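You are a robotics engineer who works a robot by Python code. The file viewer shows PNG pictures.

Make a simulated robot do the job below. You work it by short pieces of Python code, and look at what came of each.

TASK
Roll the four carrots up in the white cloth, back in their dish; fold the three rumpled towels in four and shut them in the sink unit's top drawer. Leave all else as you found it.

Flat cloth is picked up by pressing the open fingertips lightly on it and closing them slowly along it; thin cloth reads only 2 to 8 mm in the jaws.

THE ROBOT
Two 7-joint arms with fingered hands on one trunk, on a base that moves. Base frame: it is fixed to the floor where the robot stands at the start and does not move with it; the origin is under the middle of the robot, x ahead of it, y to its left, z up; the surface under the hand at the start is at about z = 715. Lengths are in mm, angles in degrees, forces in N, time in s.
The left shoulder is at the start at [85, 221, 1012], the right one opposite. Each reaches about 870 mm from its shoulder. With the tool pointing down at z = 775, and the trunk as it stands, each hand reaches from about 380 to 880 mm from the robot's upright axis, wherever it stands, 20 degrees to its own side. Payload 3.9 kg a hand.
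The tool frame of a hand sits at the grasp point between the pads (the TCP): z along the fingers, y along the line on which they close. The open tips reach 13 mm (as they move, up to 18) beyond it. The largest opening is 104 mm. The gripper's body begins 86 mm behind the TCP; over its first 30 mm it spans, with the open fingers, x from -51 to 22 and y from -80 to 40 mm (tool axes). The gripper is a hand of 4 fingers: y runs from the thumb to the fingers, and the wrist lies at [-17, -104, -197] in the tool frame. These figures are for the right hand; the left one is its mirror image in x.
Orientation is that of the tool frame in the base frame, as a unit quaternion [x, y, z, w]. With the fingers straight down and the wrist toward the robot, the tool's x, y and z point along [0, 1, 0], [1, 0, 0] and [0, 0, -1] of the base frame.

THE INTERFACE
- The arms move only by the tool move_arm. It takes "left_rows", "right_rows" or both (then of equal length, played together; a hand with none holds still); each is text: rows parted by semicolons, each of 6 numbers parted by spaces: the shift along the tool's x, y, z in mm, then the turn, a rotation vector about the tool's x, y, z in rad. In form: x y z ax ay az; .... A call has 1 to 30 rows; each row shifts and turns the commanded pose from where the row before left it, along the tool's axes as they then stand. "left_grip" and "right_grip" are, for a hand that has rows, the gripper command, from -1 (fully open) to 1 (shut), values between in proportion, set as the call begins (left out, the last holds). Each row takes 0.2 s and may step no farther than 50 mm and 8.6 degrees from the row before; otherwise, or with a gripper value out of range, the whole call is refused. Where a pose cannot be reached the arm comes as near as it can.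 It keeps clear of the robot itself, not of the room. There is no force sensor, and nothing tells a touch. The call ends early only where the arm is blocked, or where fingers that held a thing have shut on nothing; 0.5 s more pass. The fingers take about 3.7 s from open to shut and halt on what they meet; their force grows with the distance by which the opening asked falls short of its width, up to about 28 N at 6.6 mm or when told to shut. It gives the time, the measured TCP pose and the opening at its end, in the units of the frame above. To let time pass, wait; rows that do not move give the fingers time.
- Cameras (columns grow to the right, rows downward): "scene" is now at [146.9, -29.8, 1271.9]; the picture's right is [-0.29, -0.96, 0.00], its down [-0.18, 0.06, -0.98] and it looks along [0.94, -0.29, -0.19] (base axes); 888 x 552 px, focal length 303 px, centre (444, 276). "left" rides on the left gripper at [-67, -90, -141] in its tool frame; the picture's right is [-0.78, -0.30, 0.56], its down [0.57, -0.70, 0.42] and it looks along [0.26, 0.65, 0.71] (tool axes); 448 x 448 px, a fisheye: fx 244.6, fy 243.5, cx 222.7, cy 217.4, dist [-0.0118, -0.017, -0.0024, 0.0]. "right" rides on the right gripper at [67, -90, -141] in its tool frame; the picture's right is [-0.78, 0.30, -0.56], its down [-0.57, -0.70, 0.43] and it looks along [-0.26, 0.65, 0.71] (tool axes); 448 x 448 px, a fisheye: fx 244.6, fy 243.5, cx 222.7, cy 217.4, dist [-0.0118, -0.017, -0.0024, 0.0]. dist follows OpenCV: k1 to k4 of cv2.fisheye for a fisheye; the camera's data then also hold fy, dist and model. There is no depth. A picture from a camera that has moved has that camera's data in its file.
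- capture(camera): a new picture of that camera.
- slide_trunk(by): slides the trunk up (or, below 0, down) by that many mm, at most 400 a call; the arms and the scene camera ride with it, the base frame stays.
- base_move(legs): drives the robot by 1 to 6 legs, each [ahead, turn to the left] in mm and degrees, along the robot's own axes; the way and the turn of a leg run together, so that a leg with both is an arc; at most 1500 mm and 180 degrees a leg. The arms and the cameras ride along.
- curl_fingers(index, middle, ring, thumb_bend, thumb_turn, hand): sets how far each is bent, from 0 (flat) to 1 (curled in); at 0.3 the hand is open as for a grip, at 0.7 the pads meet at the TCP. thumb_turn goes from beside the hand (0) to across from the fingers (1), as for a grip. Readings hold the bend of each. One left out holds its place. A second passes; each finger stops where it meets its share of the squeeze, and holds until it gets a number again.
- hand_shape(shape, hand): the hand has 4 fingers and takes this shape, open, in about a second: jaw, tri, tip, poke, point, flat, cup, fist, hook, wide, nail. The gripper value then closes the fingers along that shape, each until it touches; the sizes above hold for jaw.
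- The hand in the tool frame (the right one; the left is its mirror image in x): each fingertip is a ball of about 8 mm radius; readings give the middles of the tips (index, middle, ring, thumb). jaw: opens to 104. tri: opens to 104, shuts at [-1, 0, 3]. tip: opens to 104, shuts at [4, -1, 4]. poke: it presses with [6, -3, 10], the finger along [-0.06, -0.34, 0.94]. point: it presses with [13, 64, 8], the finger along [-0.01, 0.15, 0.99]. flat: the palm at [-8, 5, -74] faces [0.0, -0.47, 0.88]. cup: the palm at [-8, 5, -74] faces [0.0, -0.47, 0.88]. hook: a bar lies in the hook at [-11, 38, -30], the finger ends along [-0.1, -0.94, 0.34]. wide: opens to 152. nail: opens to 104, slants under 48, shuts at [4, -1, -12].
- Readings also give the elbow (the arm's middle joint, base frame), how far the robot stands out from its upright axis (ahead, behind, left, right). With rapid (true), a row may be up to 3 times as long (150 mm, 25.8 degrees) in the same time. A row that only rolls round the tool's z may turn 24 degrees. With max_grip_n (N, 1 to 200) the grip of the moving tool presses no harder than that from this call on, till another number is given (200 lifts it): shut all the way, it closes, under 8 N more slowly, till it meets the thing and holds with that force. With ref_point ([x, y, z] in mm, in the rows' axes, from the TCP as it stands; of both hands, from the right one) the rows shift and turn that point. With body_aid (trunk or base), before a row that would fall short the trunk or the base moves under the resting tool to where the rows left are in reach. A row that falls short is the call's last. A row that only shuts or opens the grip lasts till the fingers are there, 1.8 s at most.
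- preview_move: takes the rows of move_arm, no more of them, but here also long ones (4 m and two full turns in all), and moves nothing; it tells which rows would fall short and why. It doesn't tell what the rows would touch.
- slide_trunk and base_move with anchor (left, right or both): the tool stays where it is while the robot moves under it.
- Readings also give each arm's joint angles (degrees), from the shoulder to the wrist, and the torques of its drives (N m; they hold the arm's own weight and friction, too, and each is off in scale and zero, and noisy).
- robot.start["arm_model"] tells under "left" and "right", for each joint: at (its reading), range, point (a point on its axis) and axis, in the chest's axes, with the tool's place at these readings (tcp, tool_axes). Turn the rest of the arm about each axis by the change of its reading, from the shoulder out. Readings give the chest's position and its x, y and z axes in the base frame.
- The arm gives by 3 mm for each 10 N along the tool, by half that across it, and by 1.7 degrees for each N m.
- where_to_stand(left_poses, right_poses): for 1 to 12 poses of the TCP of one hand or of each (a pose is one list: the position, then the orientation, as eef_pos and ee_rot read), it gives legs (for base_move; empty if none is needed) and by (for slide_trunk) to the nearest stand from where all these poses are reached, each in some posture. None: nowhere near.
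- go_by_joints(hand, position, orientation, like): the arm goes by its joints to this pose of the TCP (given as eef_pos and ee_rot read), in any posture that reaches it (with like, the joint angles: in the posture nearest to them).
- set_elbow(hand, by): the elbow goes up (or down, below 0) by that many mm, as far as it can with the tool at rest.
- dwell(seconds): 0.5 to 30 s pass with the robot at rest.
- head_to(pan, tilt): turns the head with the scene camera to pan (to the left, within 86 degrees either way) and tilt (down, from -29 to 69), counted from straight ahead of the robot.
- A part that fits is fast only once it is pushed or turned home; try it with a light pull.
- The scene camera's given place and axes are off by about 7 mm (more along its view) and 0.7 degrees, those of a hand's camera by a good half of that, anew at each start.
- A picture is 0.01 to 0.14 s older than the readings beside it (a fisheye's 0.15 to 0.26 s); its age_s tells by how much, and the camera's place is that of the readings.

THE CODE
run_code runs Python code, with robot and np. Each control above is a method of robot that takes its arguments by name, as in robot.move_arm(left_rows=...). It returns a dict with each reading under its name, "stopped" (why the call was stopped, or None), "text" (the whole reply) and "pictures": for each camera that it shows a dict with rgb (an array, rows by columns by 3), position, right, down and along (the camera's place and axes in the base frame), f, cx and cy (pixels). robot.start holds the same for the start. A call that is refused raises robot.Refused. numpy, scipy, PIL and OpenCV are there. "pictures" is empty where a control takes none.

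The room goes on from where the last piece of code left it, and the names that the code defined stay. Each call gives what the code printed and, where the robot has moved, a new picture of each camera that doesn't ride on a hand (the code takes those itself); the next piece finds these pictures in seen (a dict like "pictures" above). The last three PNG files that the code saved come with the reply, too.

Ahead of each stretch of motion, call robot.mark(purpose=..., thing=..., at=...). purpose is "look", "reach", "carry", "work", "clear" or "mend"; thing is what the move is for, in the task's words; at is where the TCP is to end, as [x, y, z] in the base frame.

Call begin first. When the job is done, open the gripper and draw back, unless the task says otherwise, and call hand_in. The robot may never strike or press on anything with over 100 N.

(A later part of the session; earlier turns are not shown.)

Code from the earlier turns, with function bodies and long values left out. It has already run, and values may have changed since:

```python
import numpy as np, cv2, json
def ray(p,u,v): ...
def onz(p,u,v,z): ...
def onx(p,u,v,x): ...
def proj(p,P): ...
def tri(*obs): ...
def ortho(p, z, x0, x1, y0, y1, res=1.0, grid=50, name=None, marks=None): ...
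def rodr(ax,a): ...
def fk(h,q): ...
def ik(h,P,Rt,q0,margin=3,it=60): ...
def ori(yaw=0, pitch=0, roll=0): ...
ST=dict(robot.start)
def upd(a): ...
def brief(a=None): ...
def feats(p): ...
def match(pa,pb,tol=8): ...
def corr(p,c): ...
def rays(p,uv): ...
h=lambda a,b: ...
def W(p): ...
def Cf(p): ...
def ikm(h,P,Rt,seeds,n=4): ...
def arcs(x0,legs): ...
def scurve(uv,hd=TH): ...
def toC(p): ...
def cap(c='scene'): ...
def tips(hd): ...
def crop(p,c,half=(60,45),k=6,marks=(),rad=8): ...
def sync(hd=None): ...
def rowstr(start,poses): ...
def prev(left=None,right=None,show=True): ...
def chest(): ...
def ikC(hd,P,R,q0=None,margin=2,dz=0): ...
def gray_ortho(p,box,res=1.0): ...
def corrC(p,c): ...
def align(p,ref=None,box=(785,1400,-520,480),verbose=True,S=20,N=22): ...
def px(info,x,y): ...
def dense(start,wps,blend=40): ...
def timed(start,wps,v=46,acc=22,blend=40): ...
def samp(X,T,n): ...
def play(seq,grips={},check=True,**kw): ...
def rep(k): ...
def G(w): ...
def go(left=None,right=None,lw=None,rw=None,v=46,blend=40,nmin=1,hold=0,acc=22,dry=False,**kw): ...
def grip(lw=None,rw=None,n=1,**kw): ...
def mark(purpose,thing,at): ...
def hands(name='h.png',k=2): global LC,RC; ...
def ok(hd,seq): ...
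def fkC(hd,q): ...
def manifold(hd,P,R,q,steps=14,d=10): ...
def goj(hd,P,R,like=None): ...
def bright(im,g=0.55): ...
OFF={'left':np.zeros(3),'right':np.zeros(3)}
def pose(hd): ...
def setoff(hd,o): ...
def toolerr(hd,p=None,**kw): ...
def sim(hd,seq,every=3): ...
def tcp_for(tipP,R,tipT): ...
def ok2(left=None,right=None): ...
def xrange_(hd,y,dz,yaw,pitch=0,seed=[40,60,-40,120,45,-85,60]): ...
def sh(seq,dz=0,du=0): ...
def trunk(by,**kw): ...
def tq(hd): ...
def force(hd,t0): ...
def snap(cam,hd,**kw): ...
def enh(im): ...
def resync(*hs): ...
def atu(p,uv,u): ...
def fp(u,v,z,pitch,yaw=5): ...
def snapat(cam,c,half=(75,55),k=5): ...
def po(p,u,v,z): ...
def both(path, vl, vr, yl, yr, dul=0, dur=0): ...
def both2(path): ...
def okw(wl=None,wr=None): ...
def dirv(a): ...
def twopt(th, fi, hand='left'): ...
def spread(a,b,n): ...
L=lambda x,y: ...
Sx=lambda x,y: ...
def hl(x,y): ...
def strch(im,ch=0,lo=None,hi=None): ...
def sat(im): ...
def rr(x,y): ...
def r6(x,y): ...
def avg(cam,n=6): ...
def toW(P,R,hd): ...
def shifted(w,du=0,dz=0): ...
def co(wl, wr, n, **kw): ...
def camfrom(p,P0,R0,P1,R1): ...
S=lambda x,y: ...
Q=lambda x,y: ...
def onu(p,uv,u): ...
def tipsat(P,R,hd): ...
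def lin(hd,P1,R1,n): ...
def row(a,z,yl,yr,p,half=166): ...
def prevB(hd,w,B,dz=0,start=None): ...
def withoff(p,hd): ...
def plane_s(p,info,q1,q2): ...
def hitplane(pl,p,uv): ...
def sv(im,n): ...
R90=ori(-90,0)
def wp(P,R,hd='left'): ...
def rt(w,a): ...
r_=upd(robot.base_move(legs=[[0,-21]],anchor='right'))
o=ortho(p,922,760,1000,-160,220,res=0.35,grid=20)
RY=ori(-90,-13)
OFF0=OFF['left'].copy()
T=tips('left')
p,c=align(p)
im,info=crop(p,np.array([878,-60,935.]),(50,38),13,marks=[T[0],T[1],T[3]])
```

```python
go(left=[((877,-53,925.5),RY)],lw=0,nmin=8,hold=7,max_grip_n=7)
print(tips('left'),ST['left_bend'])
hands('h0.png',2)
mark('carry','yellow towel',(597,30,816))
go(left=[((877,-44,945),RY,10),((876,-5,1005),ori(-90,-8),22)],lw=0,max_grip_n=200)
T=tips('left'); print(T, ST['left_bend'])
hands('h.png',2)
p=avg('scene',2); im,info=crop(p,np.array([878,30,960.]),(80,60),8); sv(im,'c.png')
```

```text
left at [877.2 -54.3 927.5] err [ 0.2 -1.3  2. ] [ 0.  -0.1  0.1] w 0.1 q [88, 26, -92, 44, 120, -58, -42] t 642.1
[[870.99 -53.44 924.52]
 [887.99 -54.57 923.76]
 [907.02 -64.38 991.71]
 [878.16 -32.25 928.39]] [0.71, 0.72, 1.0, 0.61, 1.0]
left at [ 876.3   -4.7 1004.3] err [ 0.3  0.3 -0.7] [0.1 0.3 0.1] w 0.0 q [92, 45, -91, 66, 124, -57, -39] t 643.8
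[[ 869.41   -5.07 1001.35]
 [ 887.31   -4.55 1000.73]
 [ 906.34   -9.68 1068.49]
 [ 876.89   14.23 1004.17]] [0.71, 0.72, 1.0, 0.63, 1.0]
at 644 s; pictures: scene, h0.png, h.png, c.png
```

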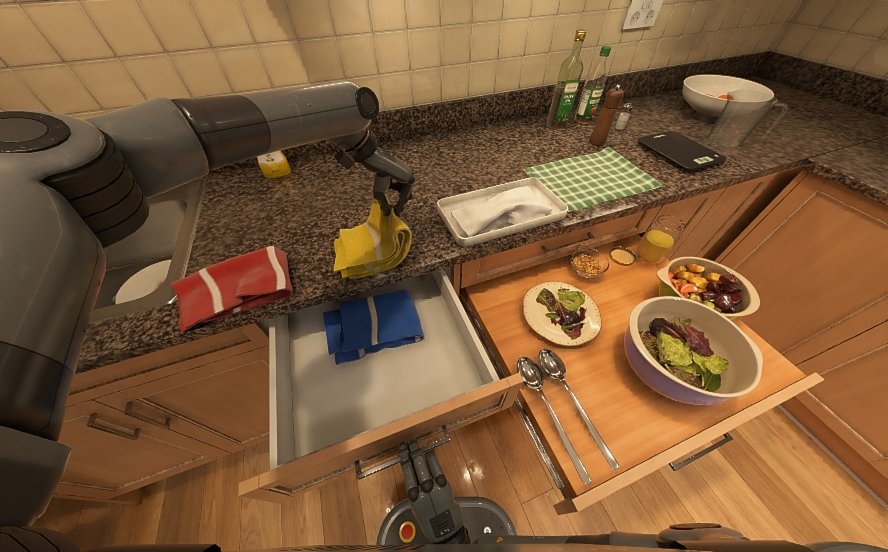

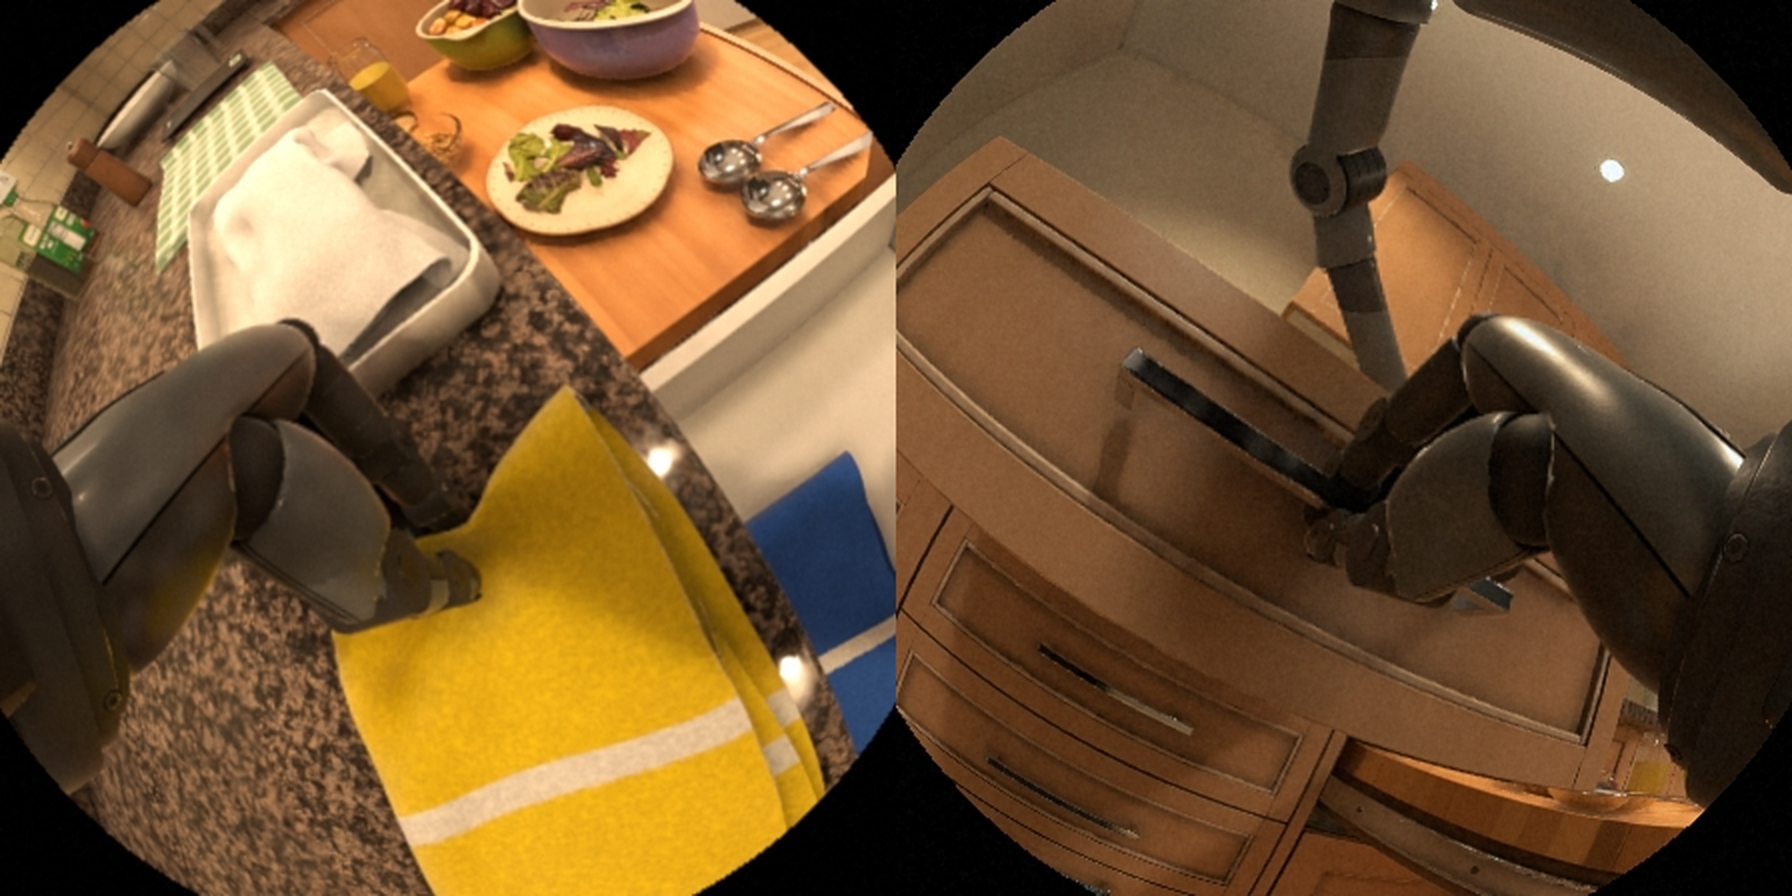

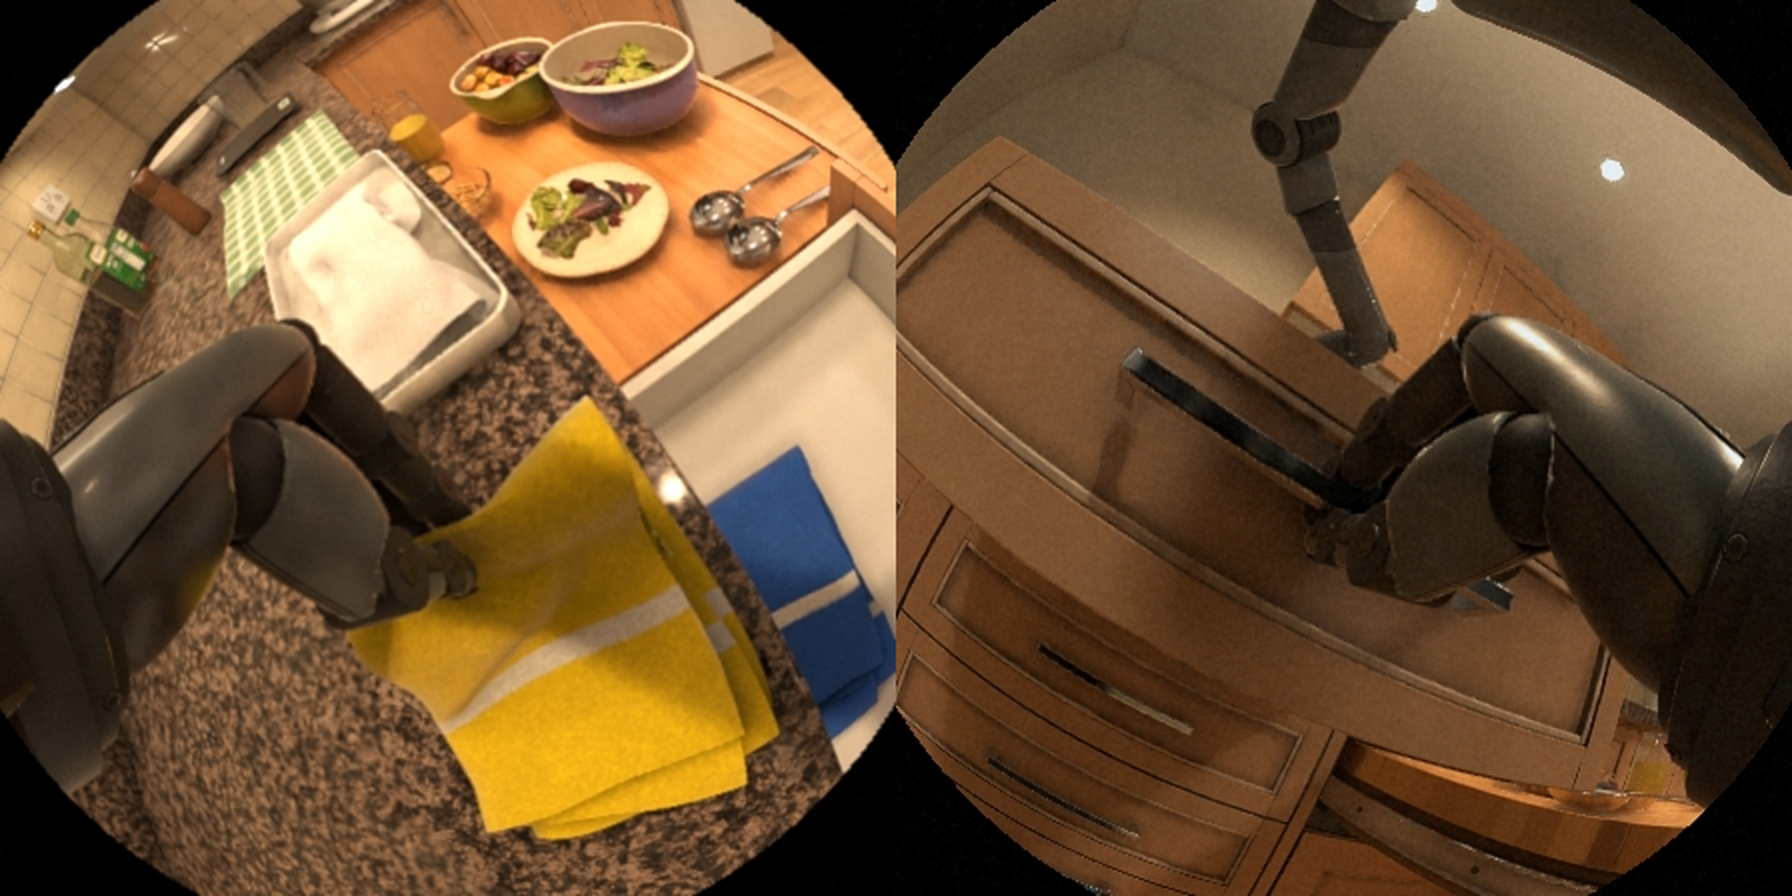

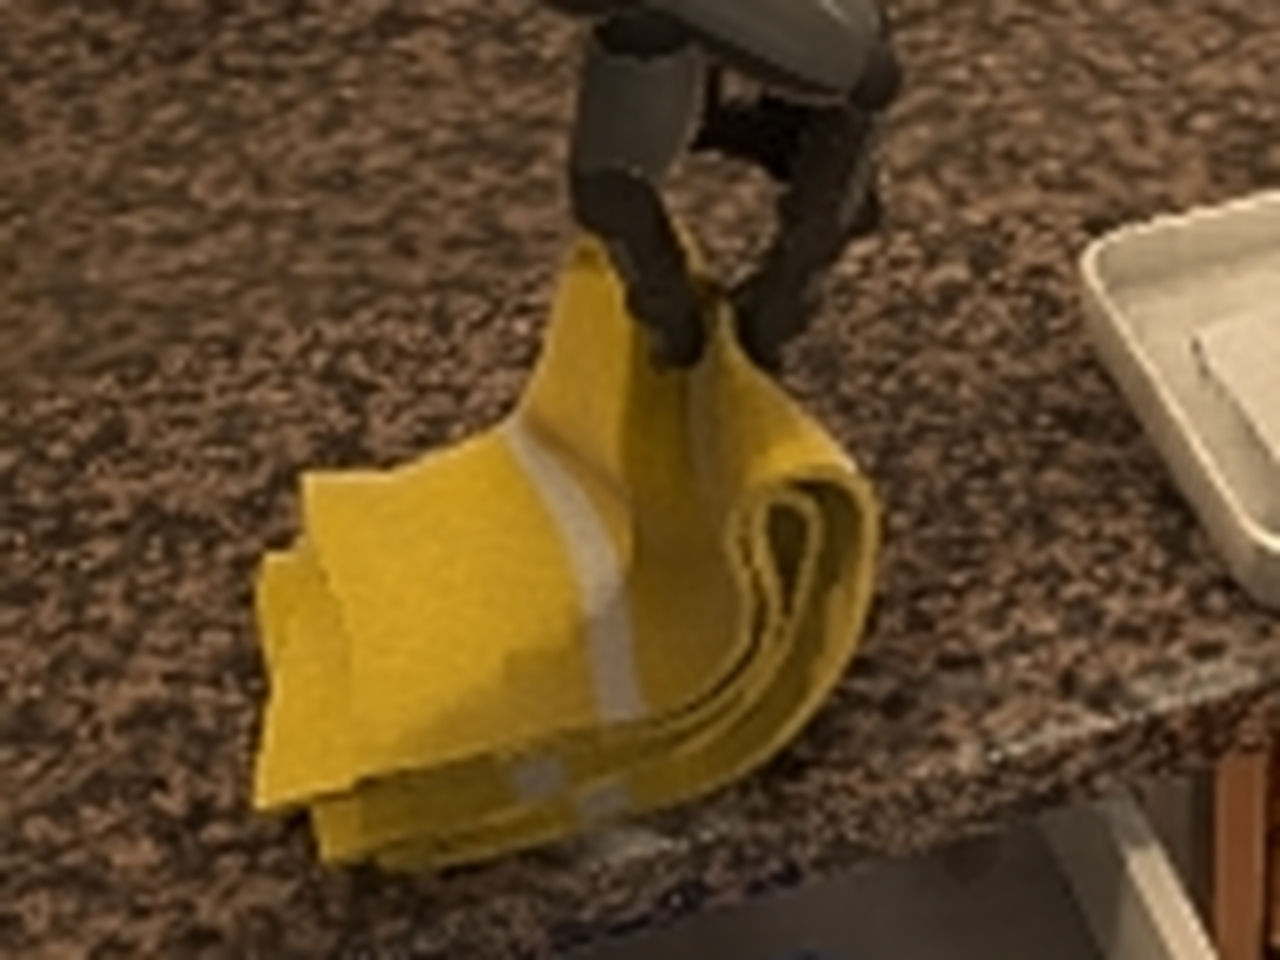

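```python
w=[((872,55,1075),ori(-91,-3),26),((860,105,1135),ori(-93,0),26)]
print(okw(wl=w+[((760,130,1135),ori(-96,0))]))
go(left=w,lw=0)
print(ST['left_bend'])
hands('h.png',2)
p=cap('scene'); im,info=crop(p,np.array([860,105,1040.]),(70,75),7); sv(im,'c.png')
```

```text
OK
left at [ 860.7  105.2 1134.3] err [ 0.7  0.2 -0.7] [0.3 0.1 0.2] w 0.0 q [97, 70, -84, 81, 133, -67, -46] t 646.5
[0.71, 0.72, 1.0, 0.63, 1.0]
at 649 s; pictures: scene, h.png, c.png
```

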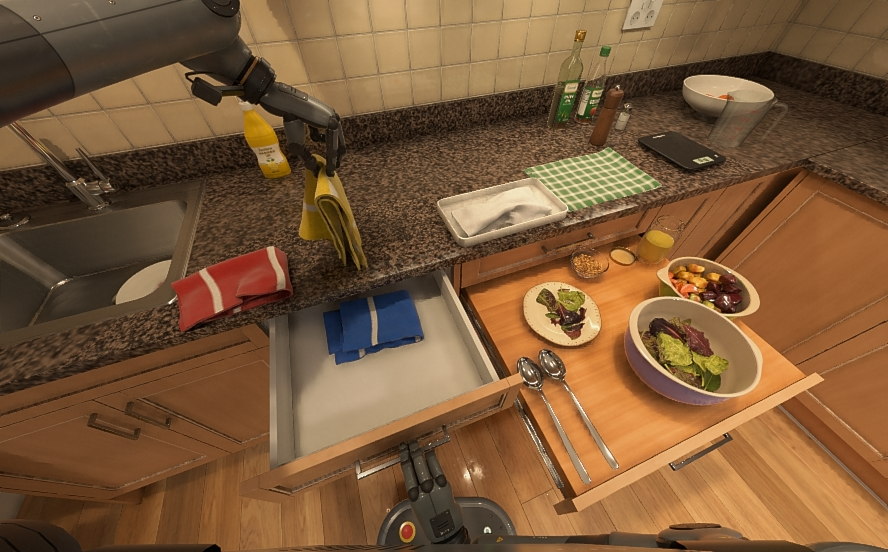

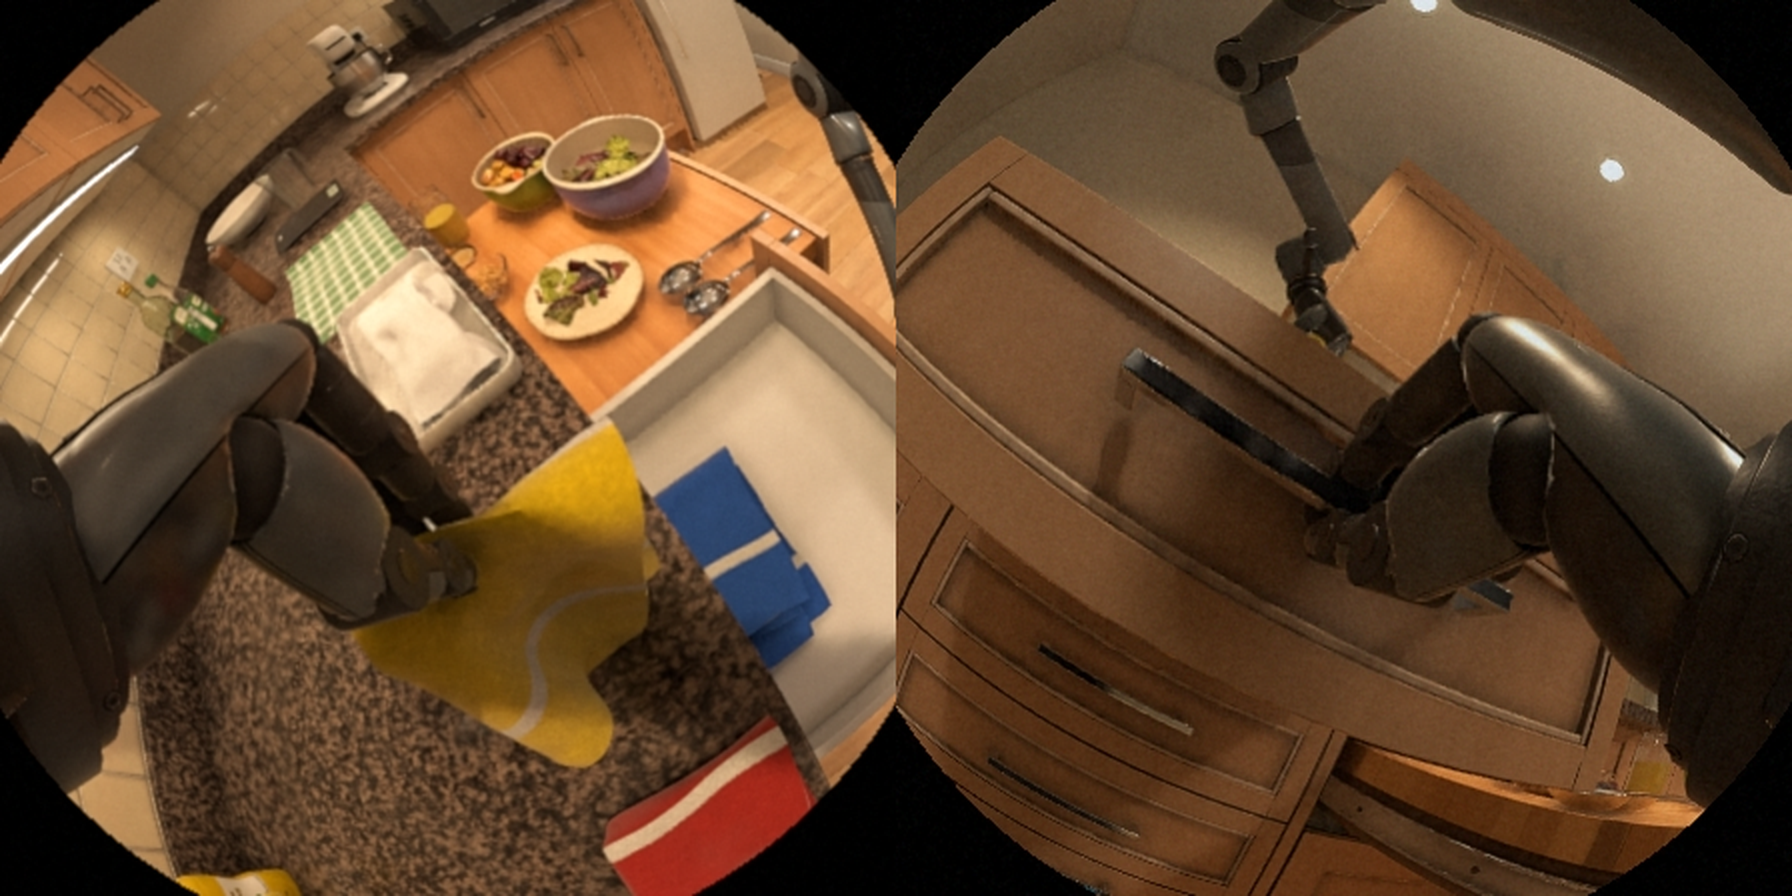

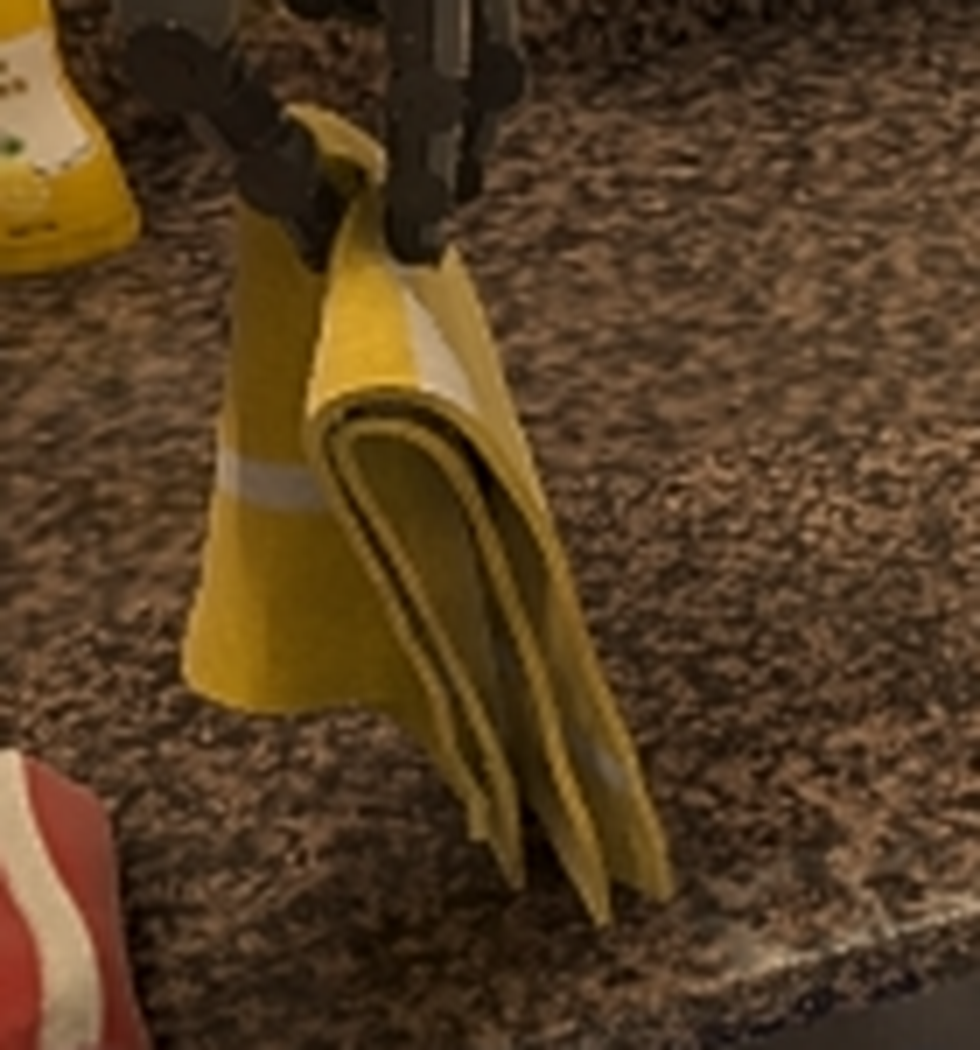

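```python
w=[((780,125,1135),ori(-98,0),28),((695,135,1110),ori(-104,0),28)]
print(okw(wl=w))
go(left=w,lw=0)
r_=upd(robot.base_move(legs=[[0,21]],anchor='right')); print(r_['stopped'], ST['robot x, y, heading'], ST['right_joint angles'], ST['right_joint torques'])
OFF['left']=OFF0.copy(); sync(); print(pose('left'),pose('right'))
wA=[((625,370,1085),ori(-86,0),28),((600,405,1050),ori(-86,0),22),((598,405,990),ori(-86,0),18)]
wB=[((598,335,975),ori(-88,-4),18),((598,240,950),ori(-90,-12),20)]
wC=[((598,170,918),ori(-90,-15),18),((598,108,895),ori(-90,-17),15)]
print(okw(wl=wA+wB+wC+[((598,30,816),ori(-90,-23)),((598,10,830),ori(-90,-20)),((600,20,900),ori(-90,-10))]))
seq=go(left=wA+wB+wC,lw=0,dry=True); sim('left',seq['left'],every=4)
hands('h.png',2)
```

```text
OK
left at [ 694.7  134.8 1109.1] err [-0.3 -0.2 -0.9] [0.  0.  0.2] w 0.0 q [96, 94, -83, 123, 135, -59, -43] t 652.7
None [214.4, 113.8, -4.5] [-2.8, 25.4, -86.0, 71.8, -114.3, -103.5, 133.1] [0.03, -0.79, -0.33, 4.97, -0.52, -0.68, -0.17]
(array([ 664.07,  312.32, 1112.9 ]), array([[ 0.99,  0.13, -0.  ],
       [ 0.13, -0.99, -0.  ],
       [-0.  , -0.  , -1.  ]])) (array([470.43, 111.12, 798.8 ]), array([[-0.06,  0.19,  0.98],
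       [ 1.  ,  0.  ,  0.06],
       [ 0.01,  0.98, -0.19]]))
OK
24 rows: ['every row is in reach', 'left fingertips at the last pose, as now bent (base frame): [[606.0, 54.0, 895.0], [624.0, 52.0, 895.0], [642.0, 37.0, 962.0], [616.0, 72.0, 902.0]]']
left [ 658.  321. 1109.] [ 95  95 -82 123 135 -60 -45] 0.2 elb [ 372.  614. 1339.]
left [ 615.  384. 1071.] [ 90 107 -85 128 138 -62 -59] 0.0 elb [ 313.  628. 1332.]
left [598. 400. 996.] [ 83 108 -91 130 134 -53 -66] 0.0 elb [ 311.  630. 1324.]
left [598. 319. 971.] [ 84  96 -92 137 116 -46 -45] 0.0 elb [ 372.  621. 1314.]
left [598. 237. 948.] [ 86  77 -96 137  95 -45 -19] 0.0 elb [ 456.  583. 1300.]
left [598. 158. 914.] [ 86  58 -98 130  82 -45  -2] 0.0 elb [ 524.  520. 1274.]
left [598. 108. 895.] [ 86  46 -98 123  79 -46   5] 0.2 elb [ 554.  471. 1256.]
at 658 s; pictures: scene, h.png
```

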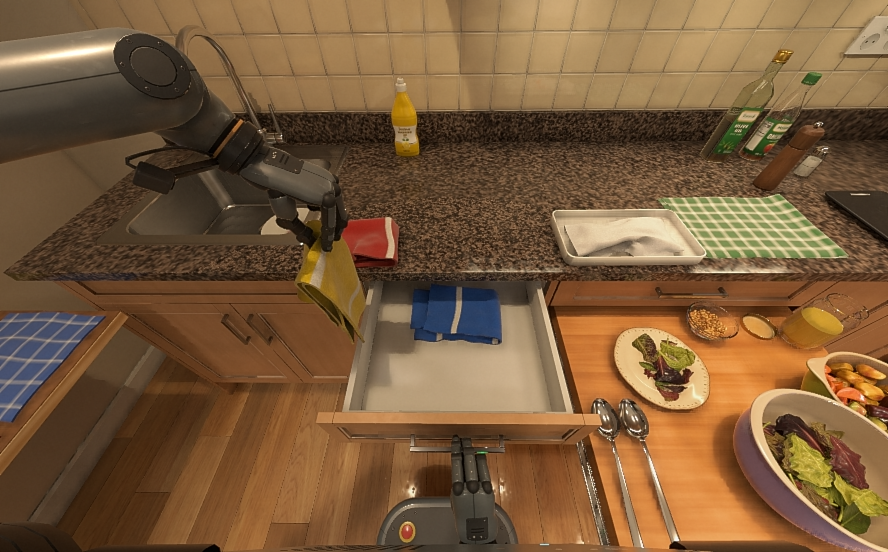

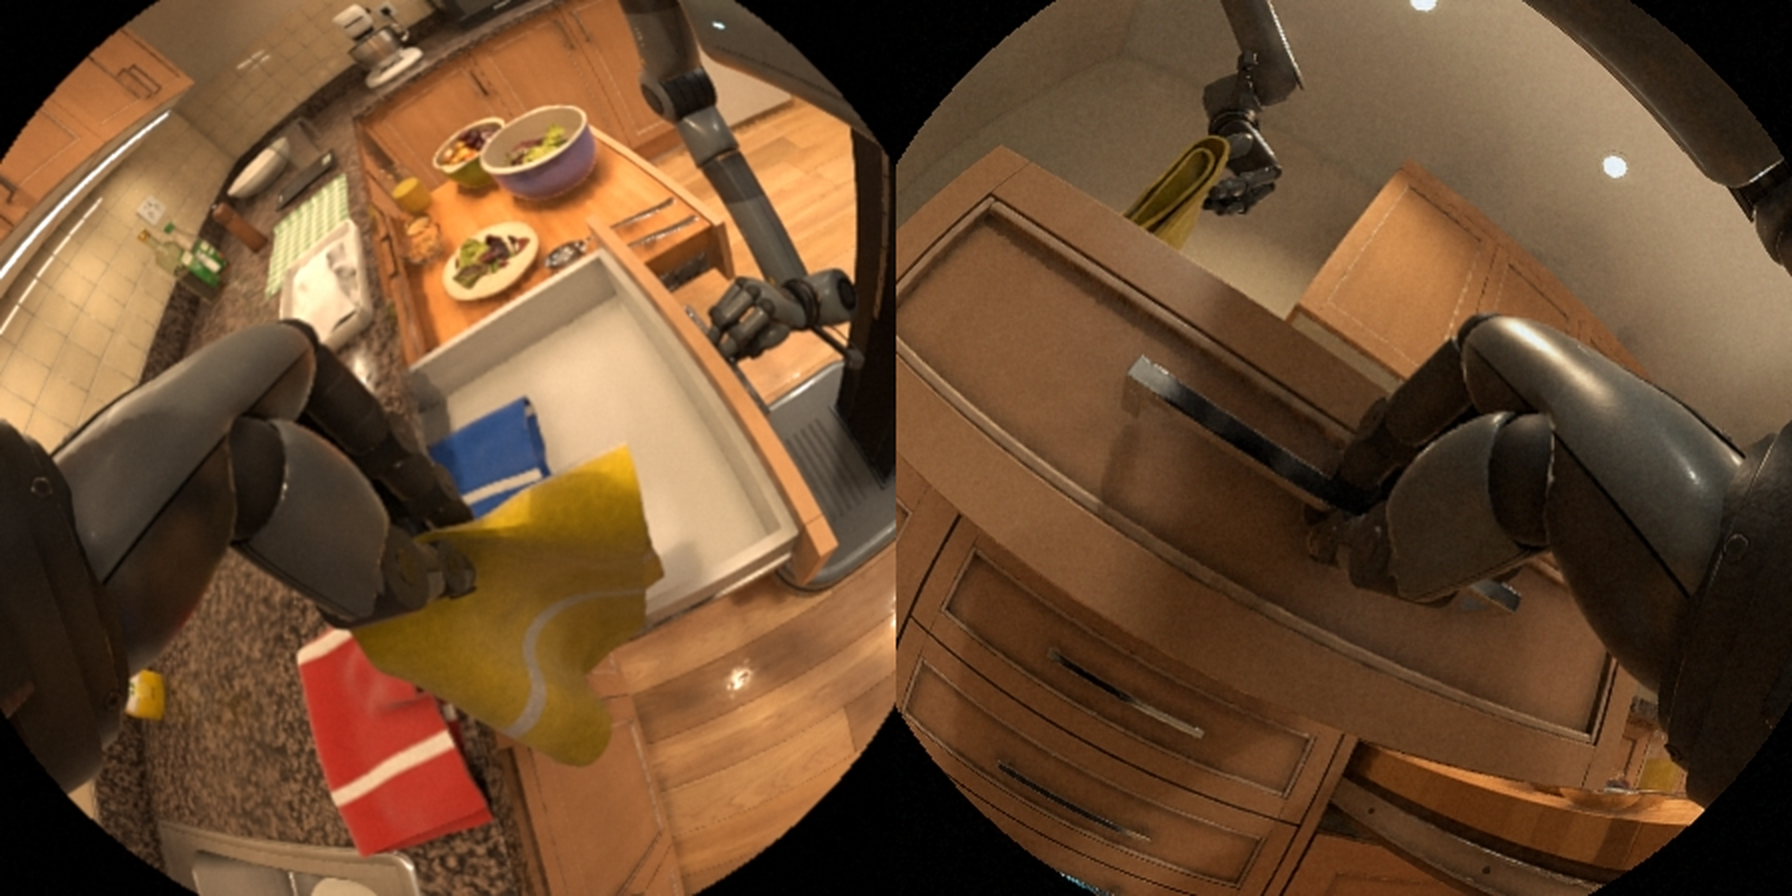

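```python
wA=[((630,372,1090),ori(-86,0),28),((608,402,1060),ori(-87,0),22),((606,402,995),ori(-88,0),18)]
wB=[((604,335,980),ori(-90,-4),18),((602,235,950),ori(-90,-12),20)]
go(left=wA+wB,lw=0,blend=30)
hands('h.png',2)
p=avg('scene',2); im,info=crop(p,np.array([600,280,870.]),(90,75),7); a=np.array(im).astype(float); sv((255*(a/255)**0.8).astype(np.uint8),'c.png')
```

```text
left at [601.7 234.7 950. ] err [-0.3 -0.3  0. ] [ 0.2 -0.2  0.1] w 0.0 q [87, 76, -96, 136, 96, -45, -19] t 661.8
at 663 s; pictures: scene, h.png, c.png
```

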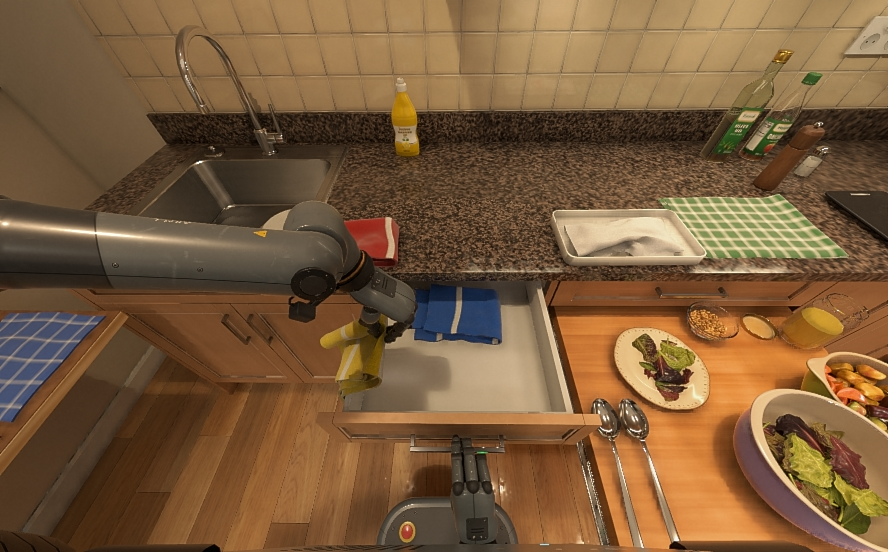

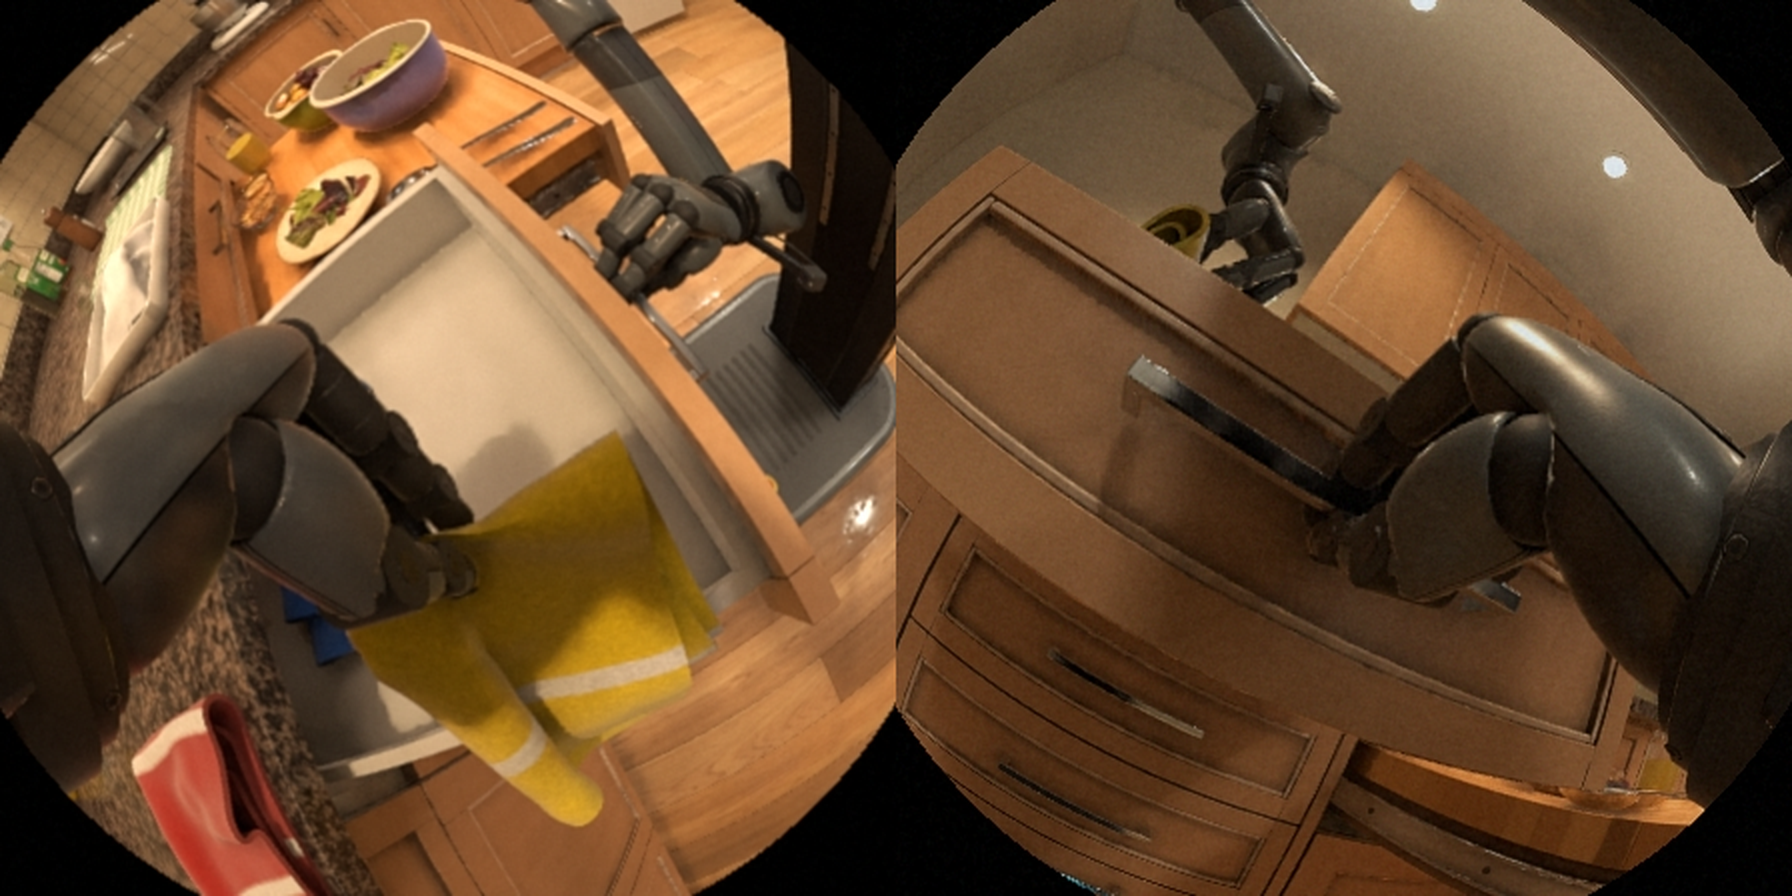

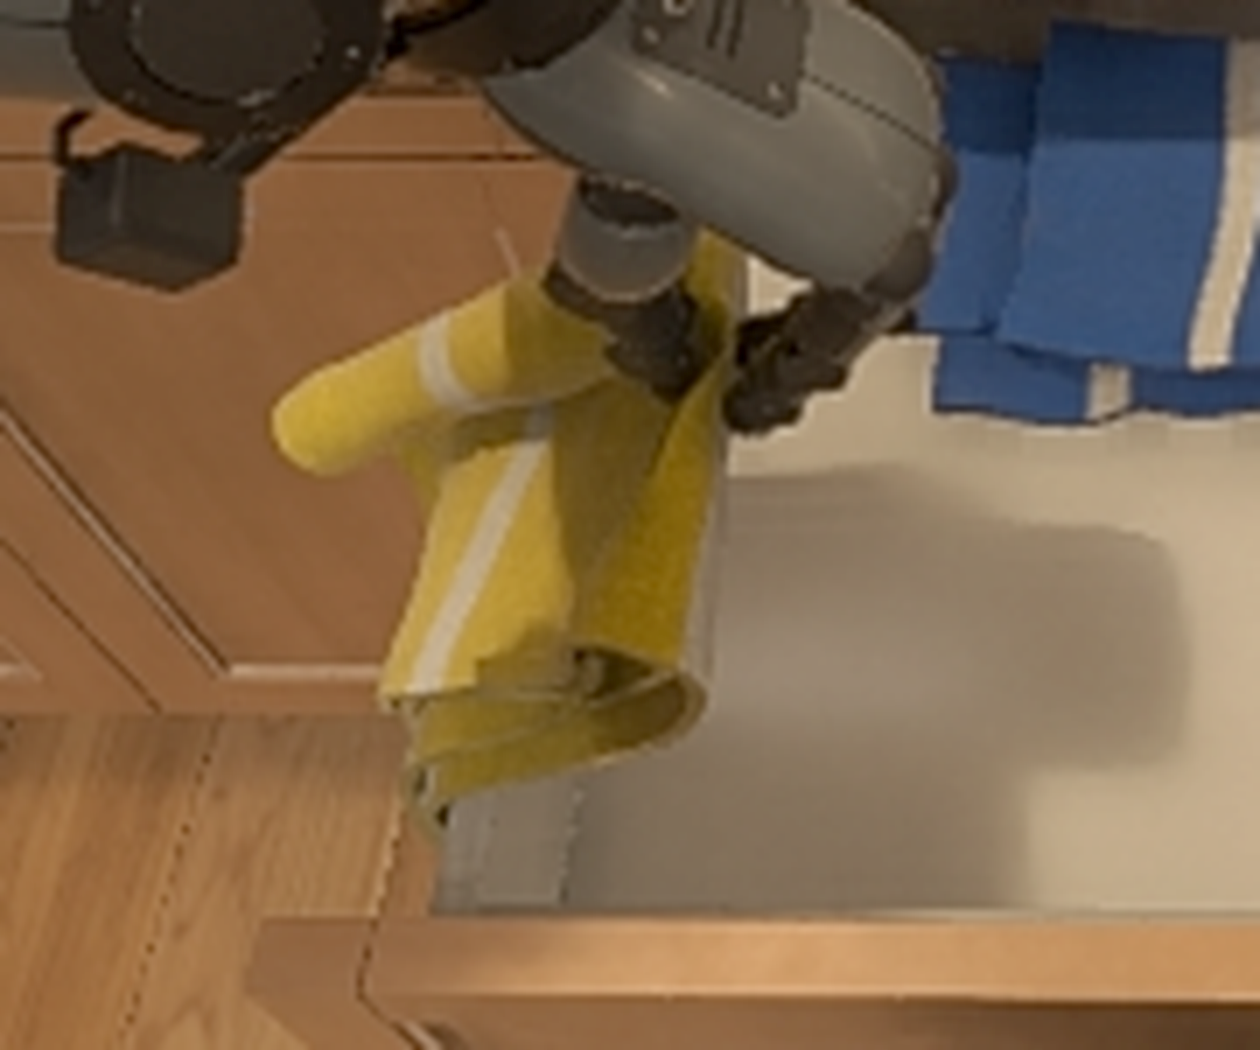

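```python
wC=[((601,165,915),ori(-90,-15),18),((600,100,892),ori(-90,-17),15)]
go(left=wC,lw=0,blend=30)
hands('h.png',2)
p=avg('scene',2); im,info=crop(p,np.array([600,190,830.]),(90,70),7); a=np.array(im).astype(float); sv((255*(a/255)**0.8).astype(np.uint8),'c.png')
```

```text
left at [599.2  99.8 891.9] err [-0.8 -0.2 -0.1] [-0.1 -0.   0.1] w 0.0 q [86, 44, -98, 121, 78, -46, 6] t 664.5
at 665 s; pictures: scene, h.png, c.png
```

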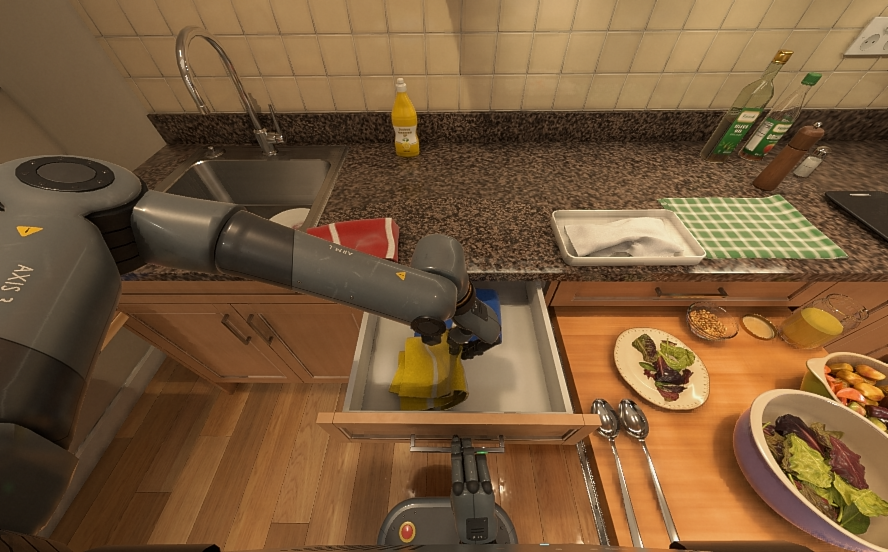

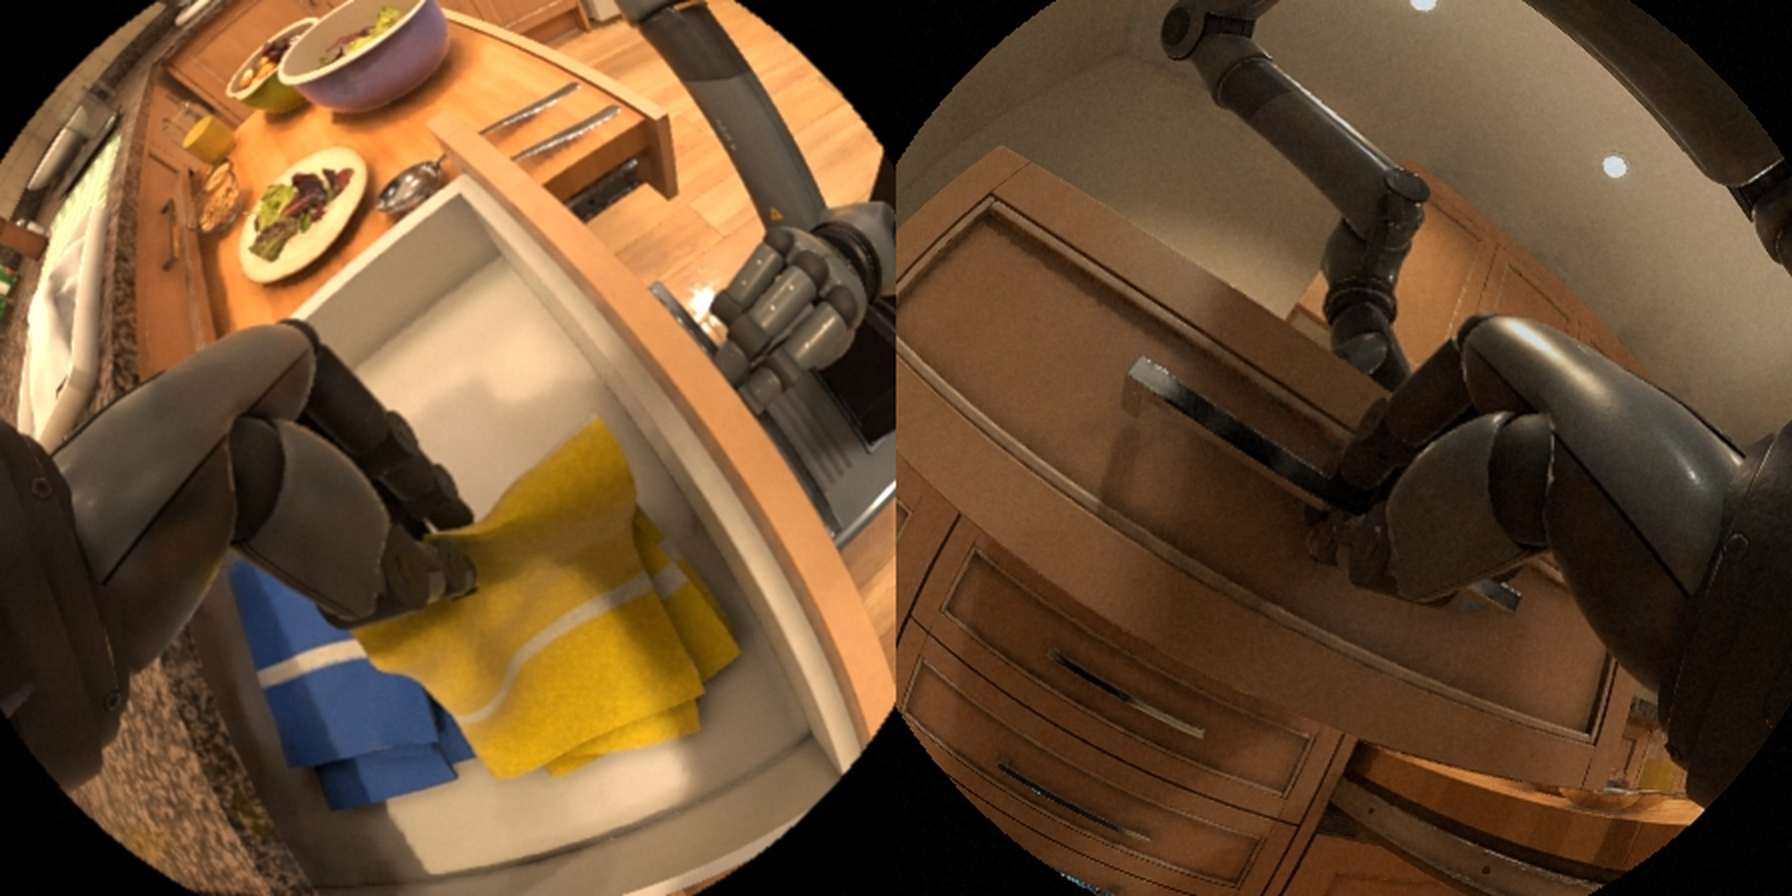

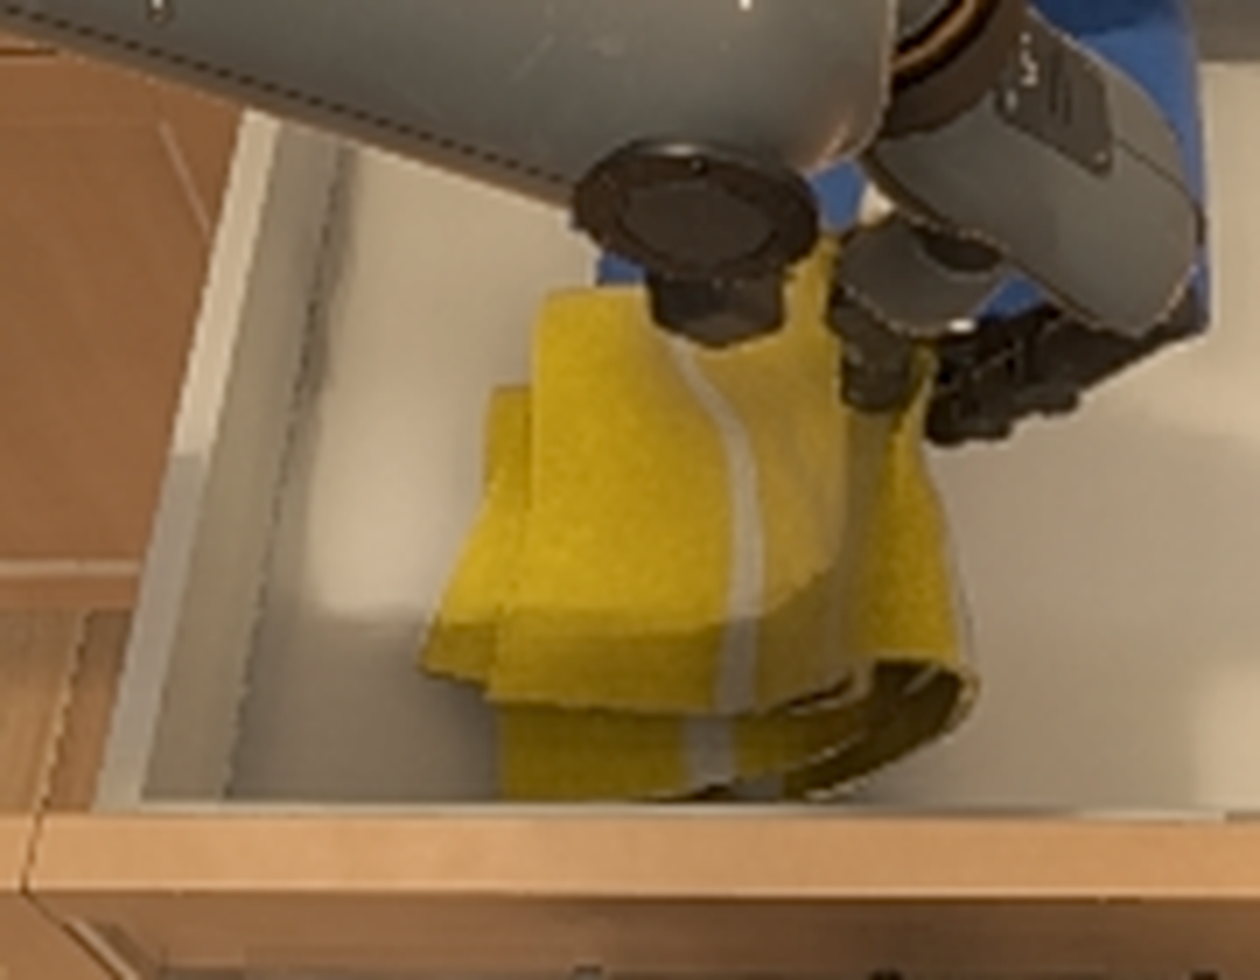

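```python
go(left=[((601,70,852),ori(-90,-19),16),((602,32,817),ori(-90,-22),13)],lw=0,blend=25)
hands('h.png',2)
p=avg('scene',2); im,info=crop(p,np.array([600,130,800.]),(90,65),7); a=np.array(im).astype(float); sv((255*(a/255)**0.8).astype(np.uint8),'c.png')
```

```text
left at [600.9  31.  816.5] err [-1.1 -1.  -0.5] [ 0.1 -0.1 -0. ] w 0.0 q [83, 23, -102, 102, 75, -48, 10] t 666.3
at 667 s; pictures: scene, h.png, c.png
```

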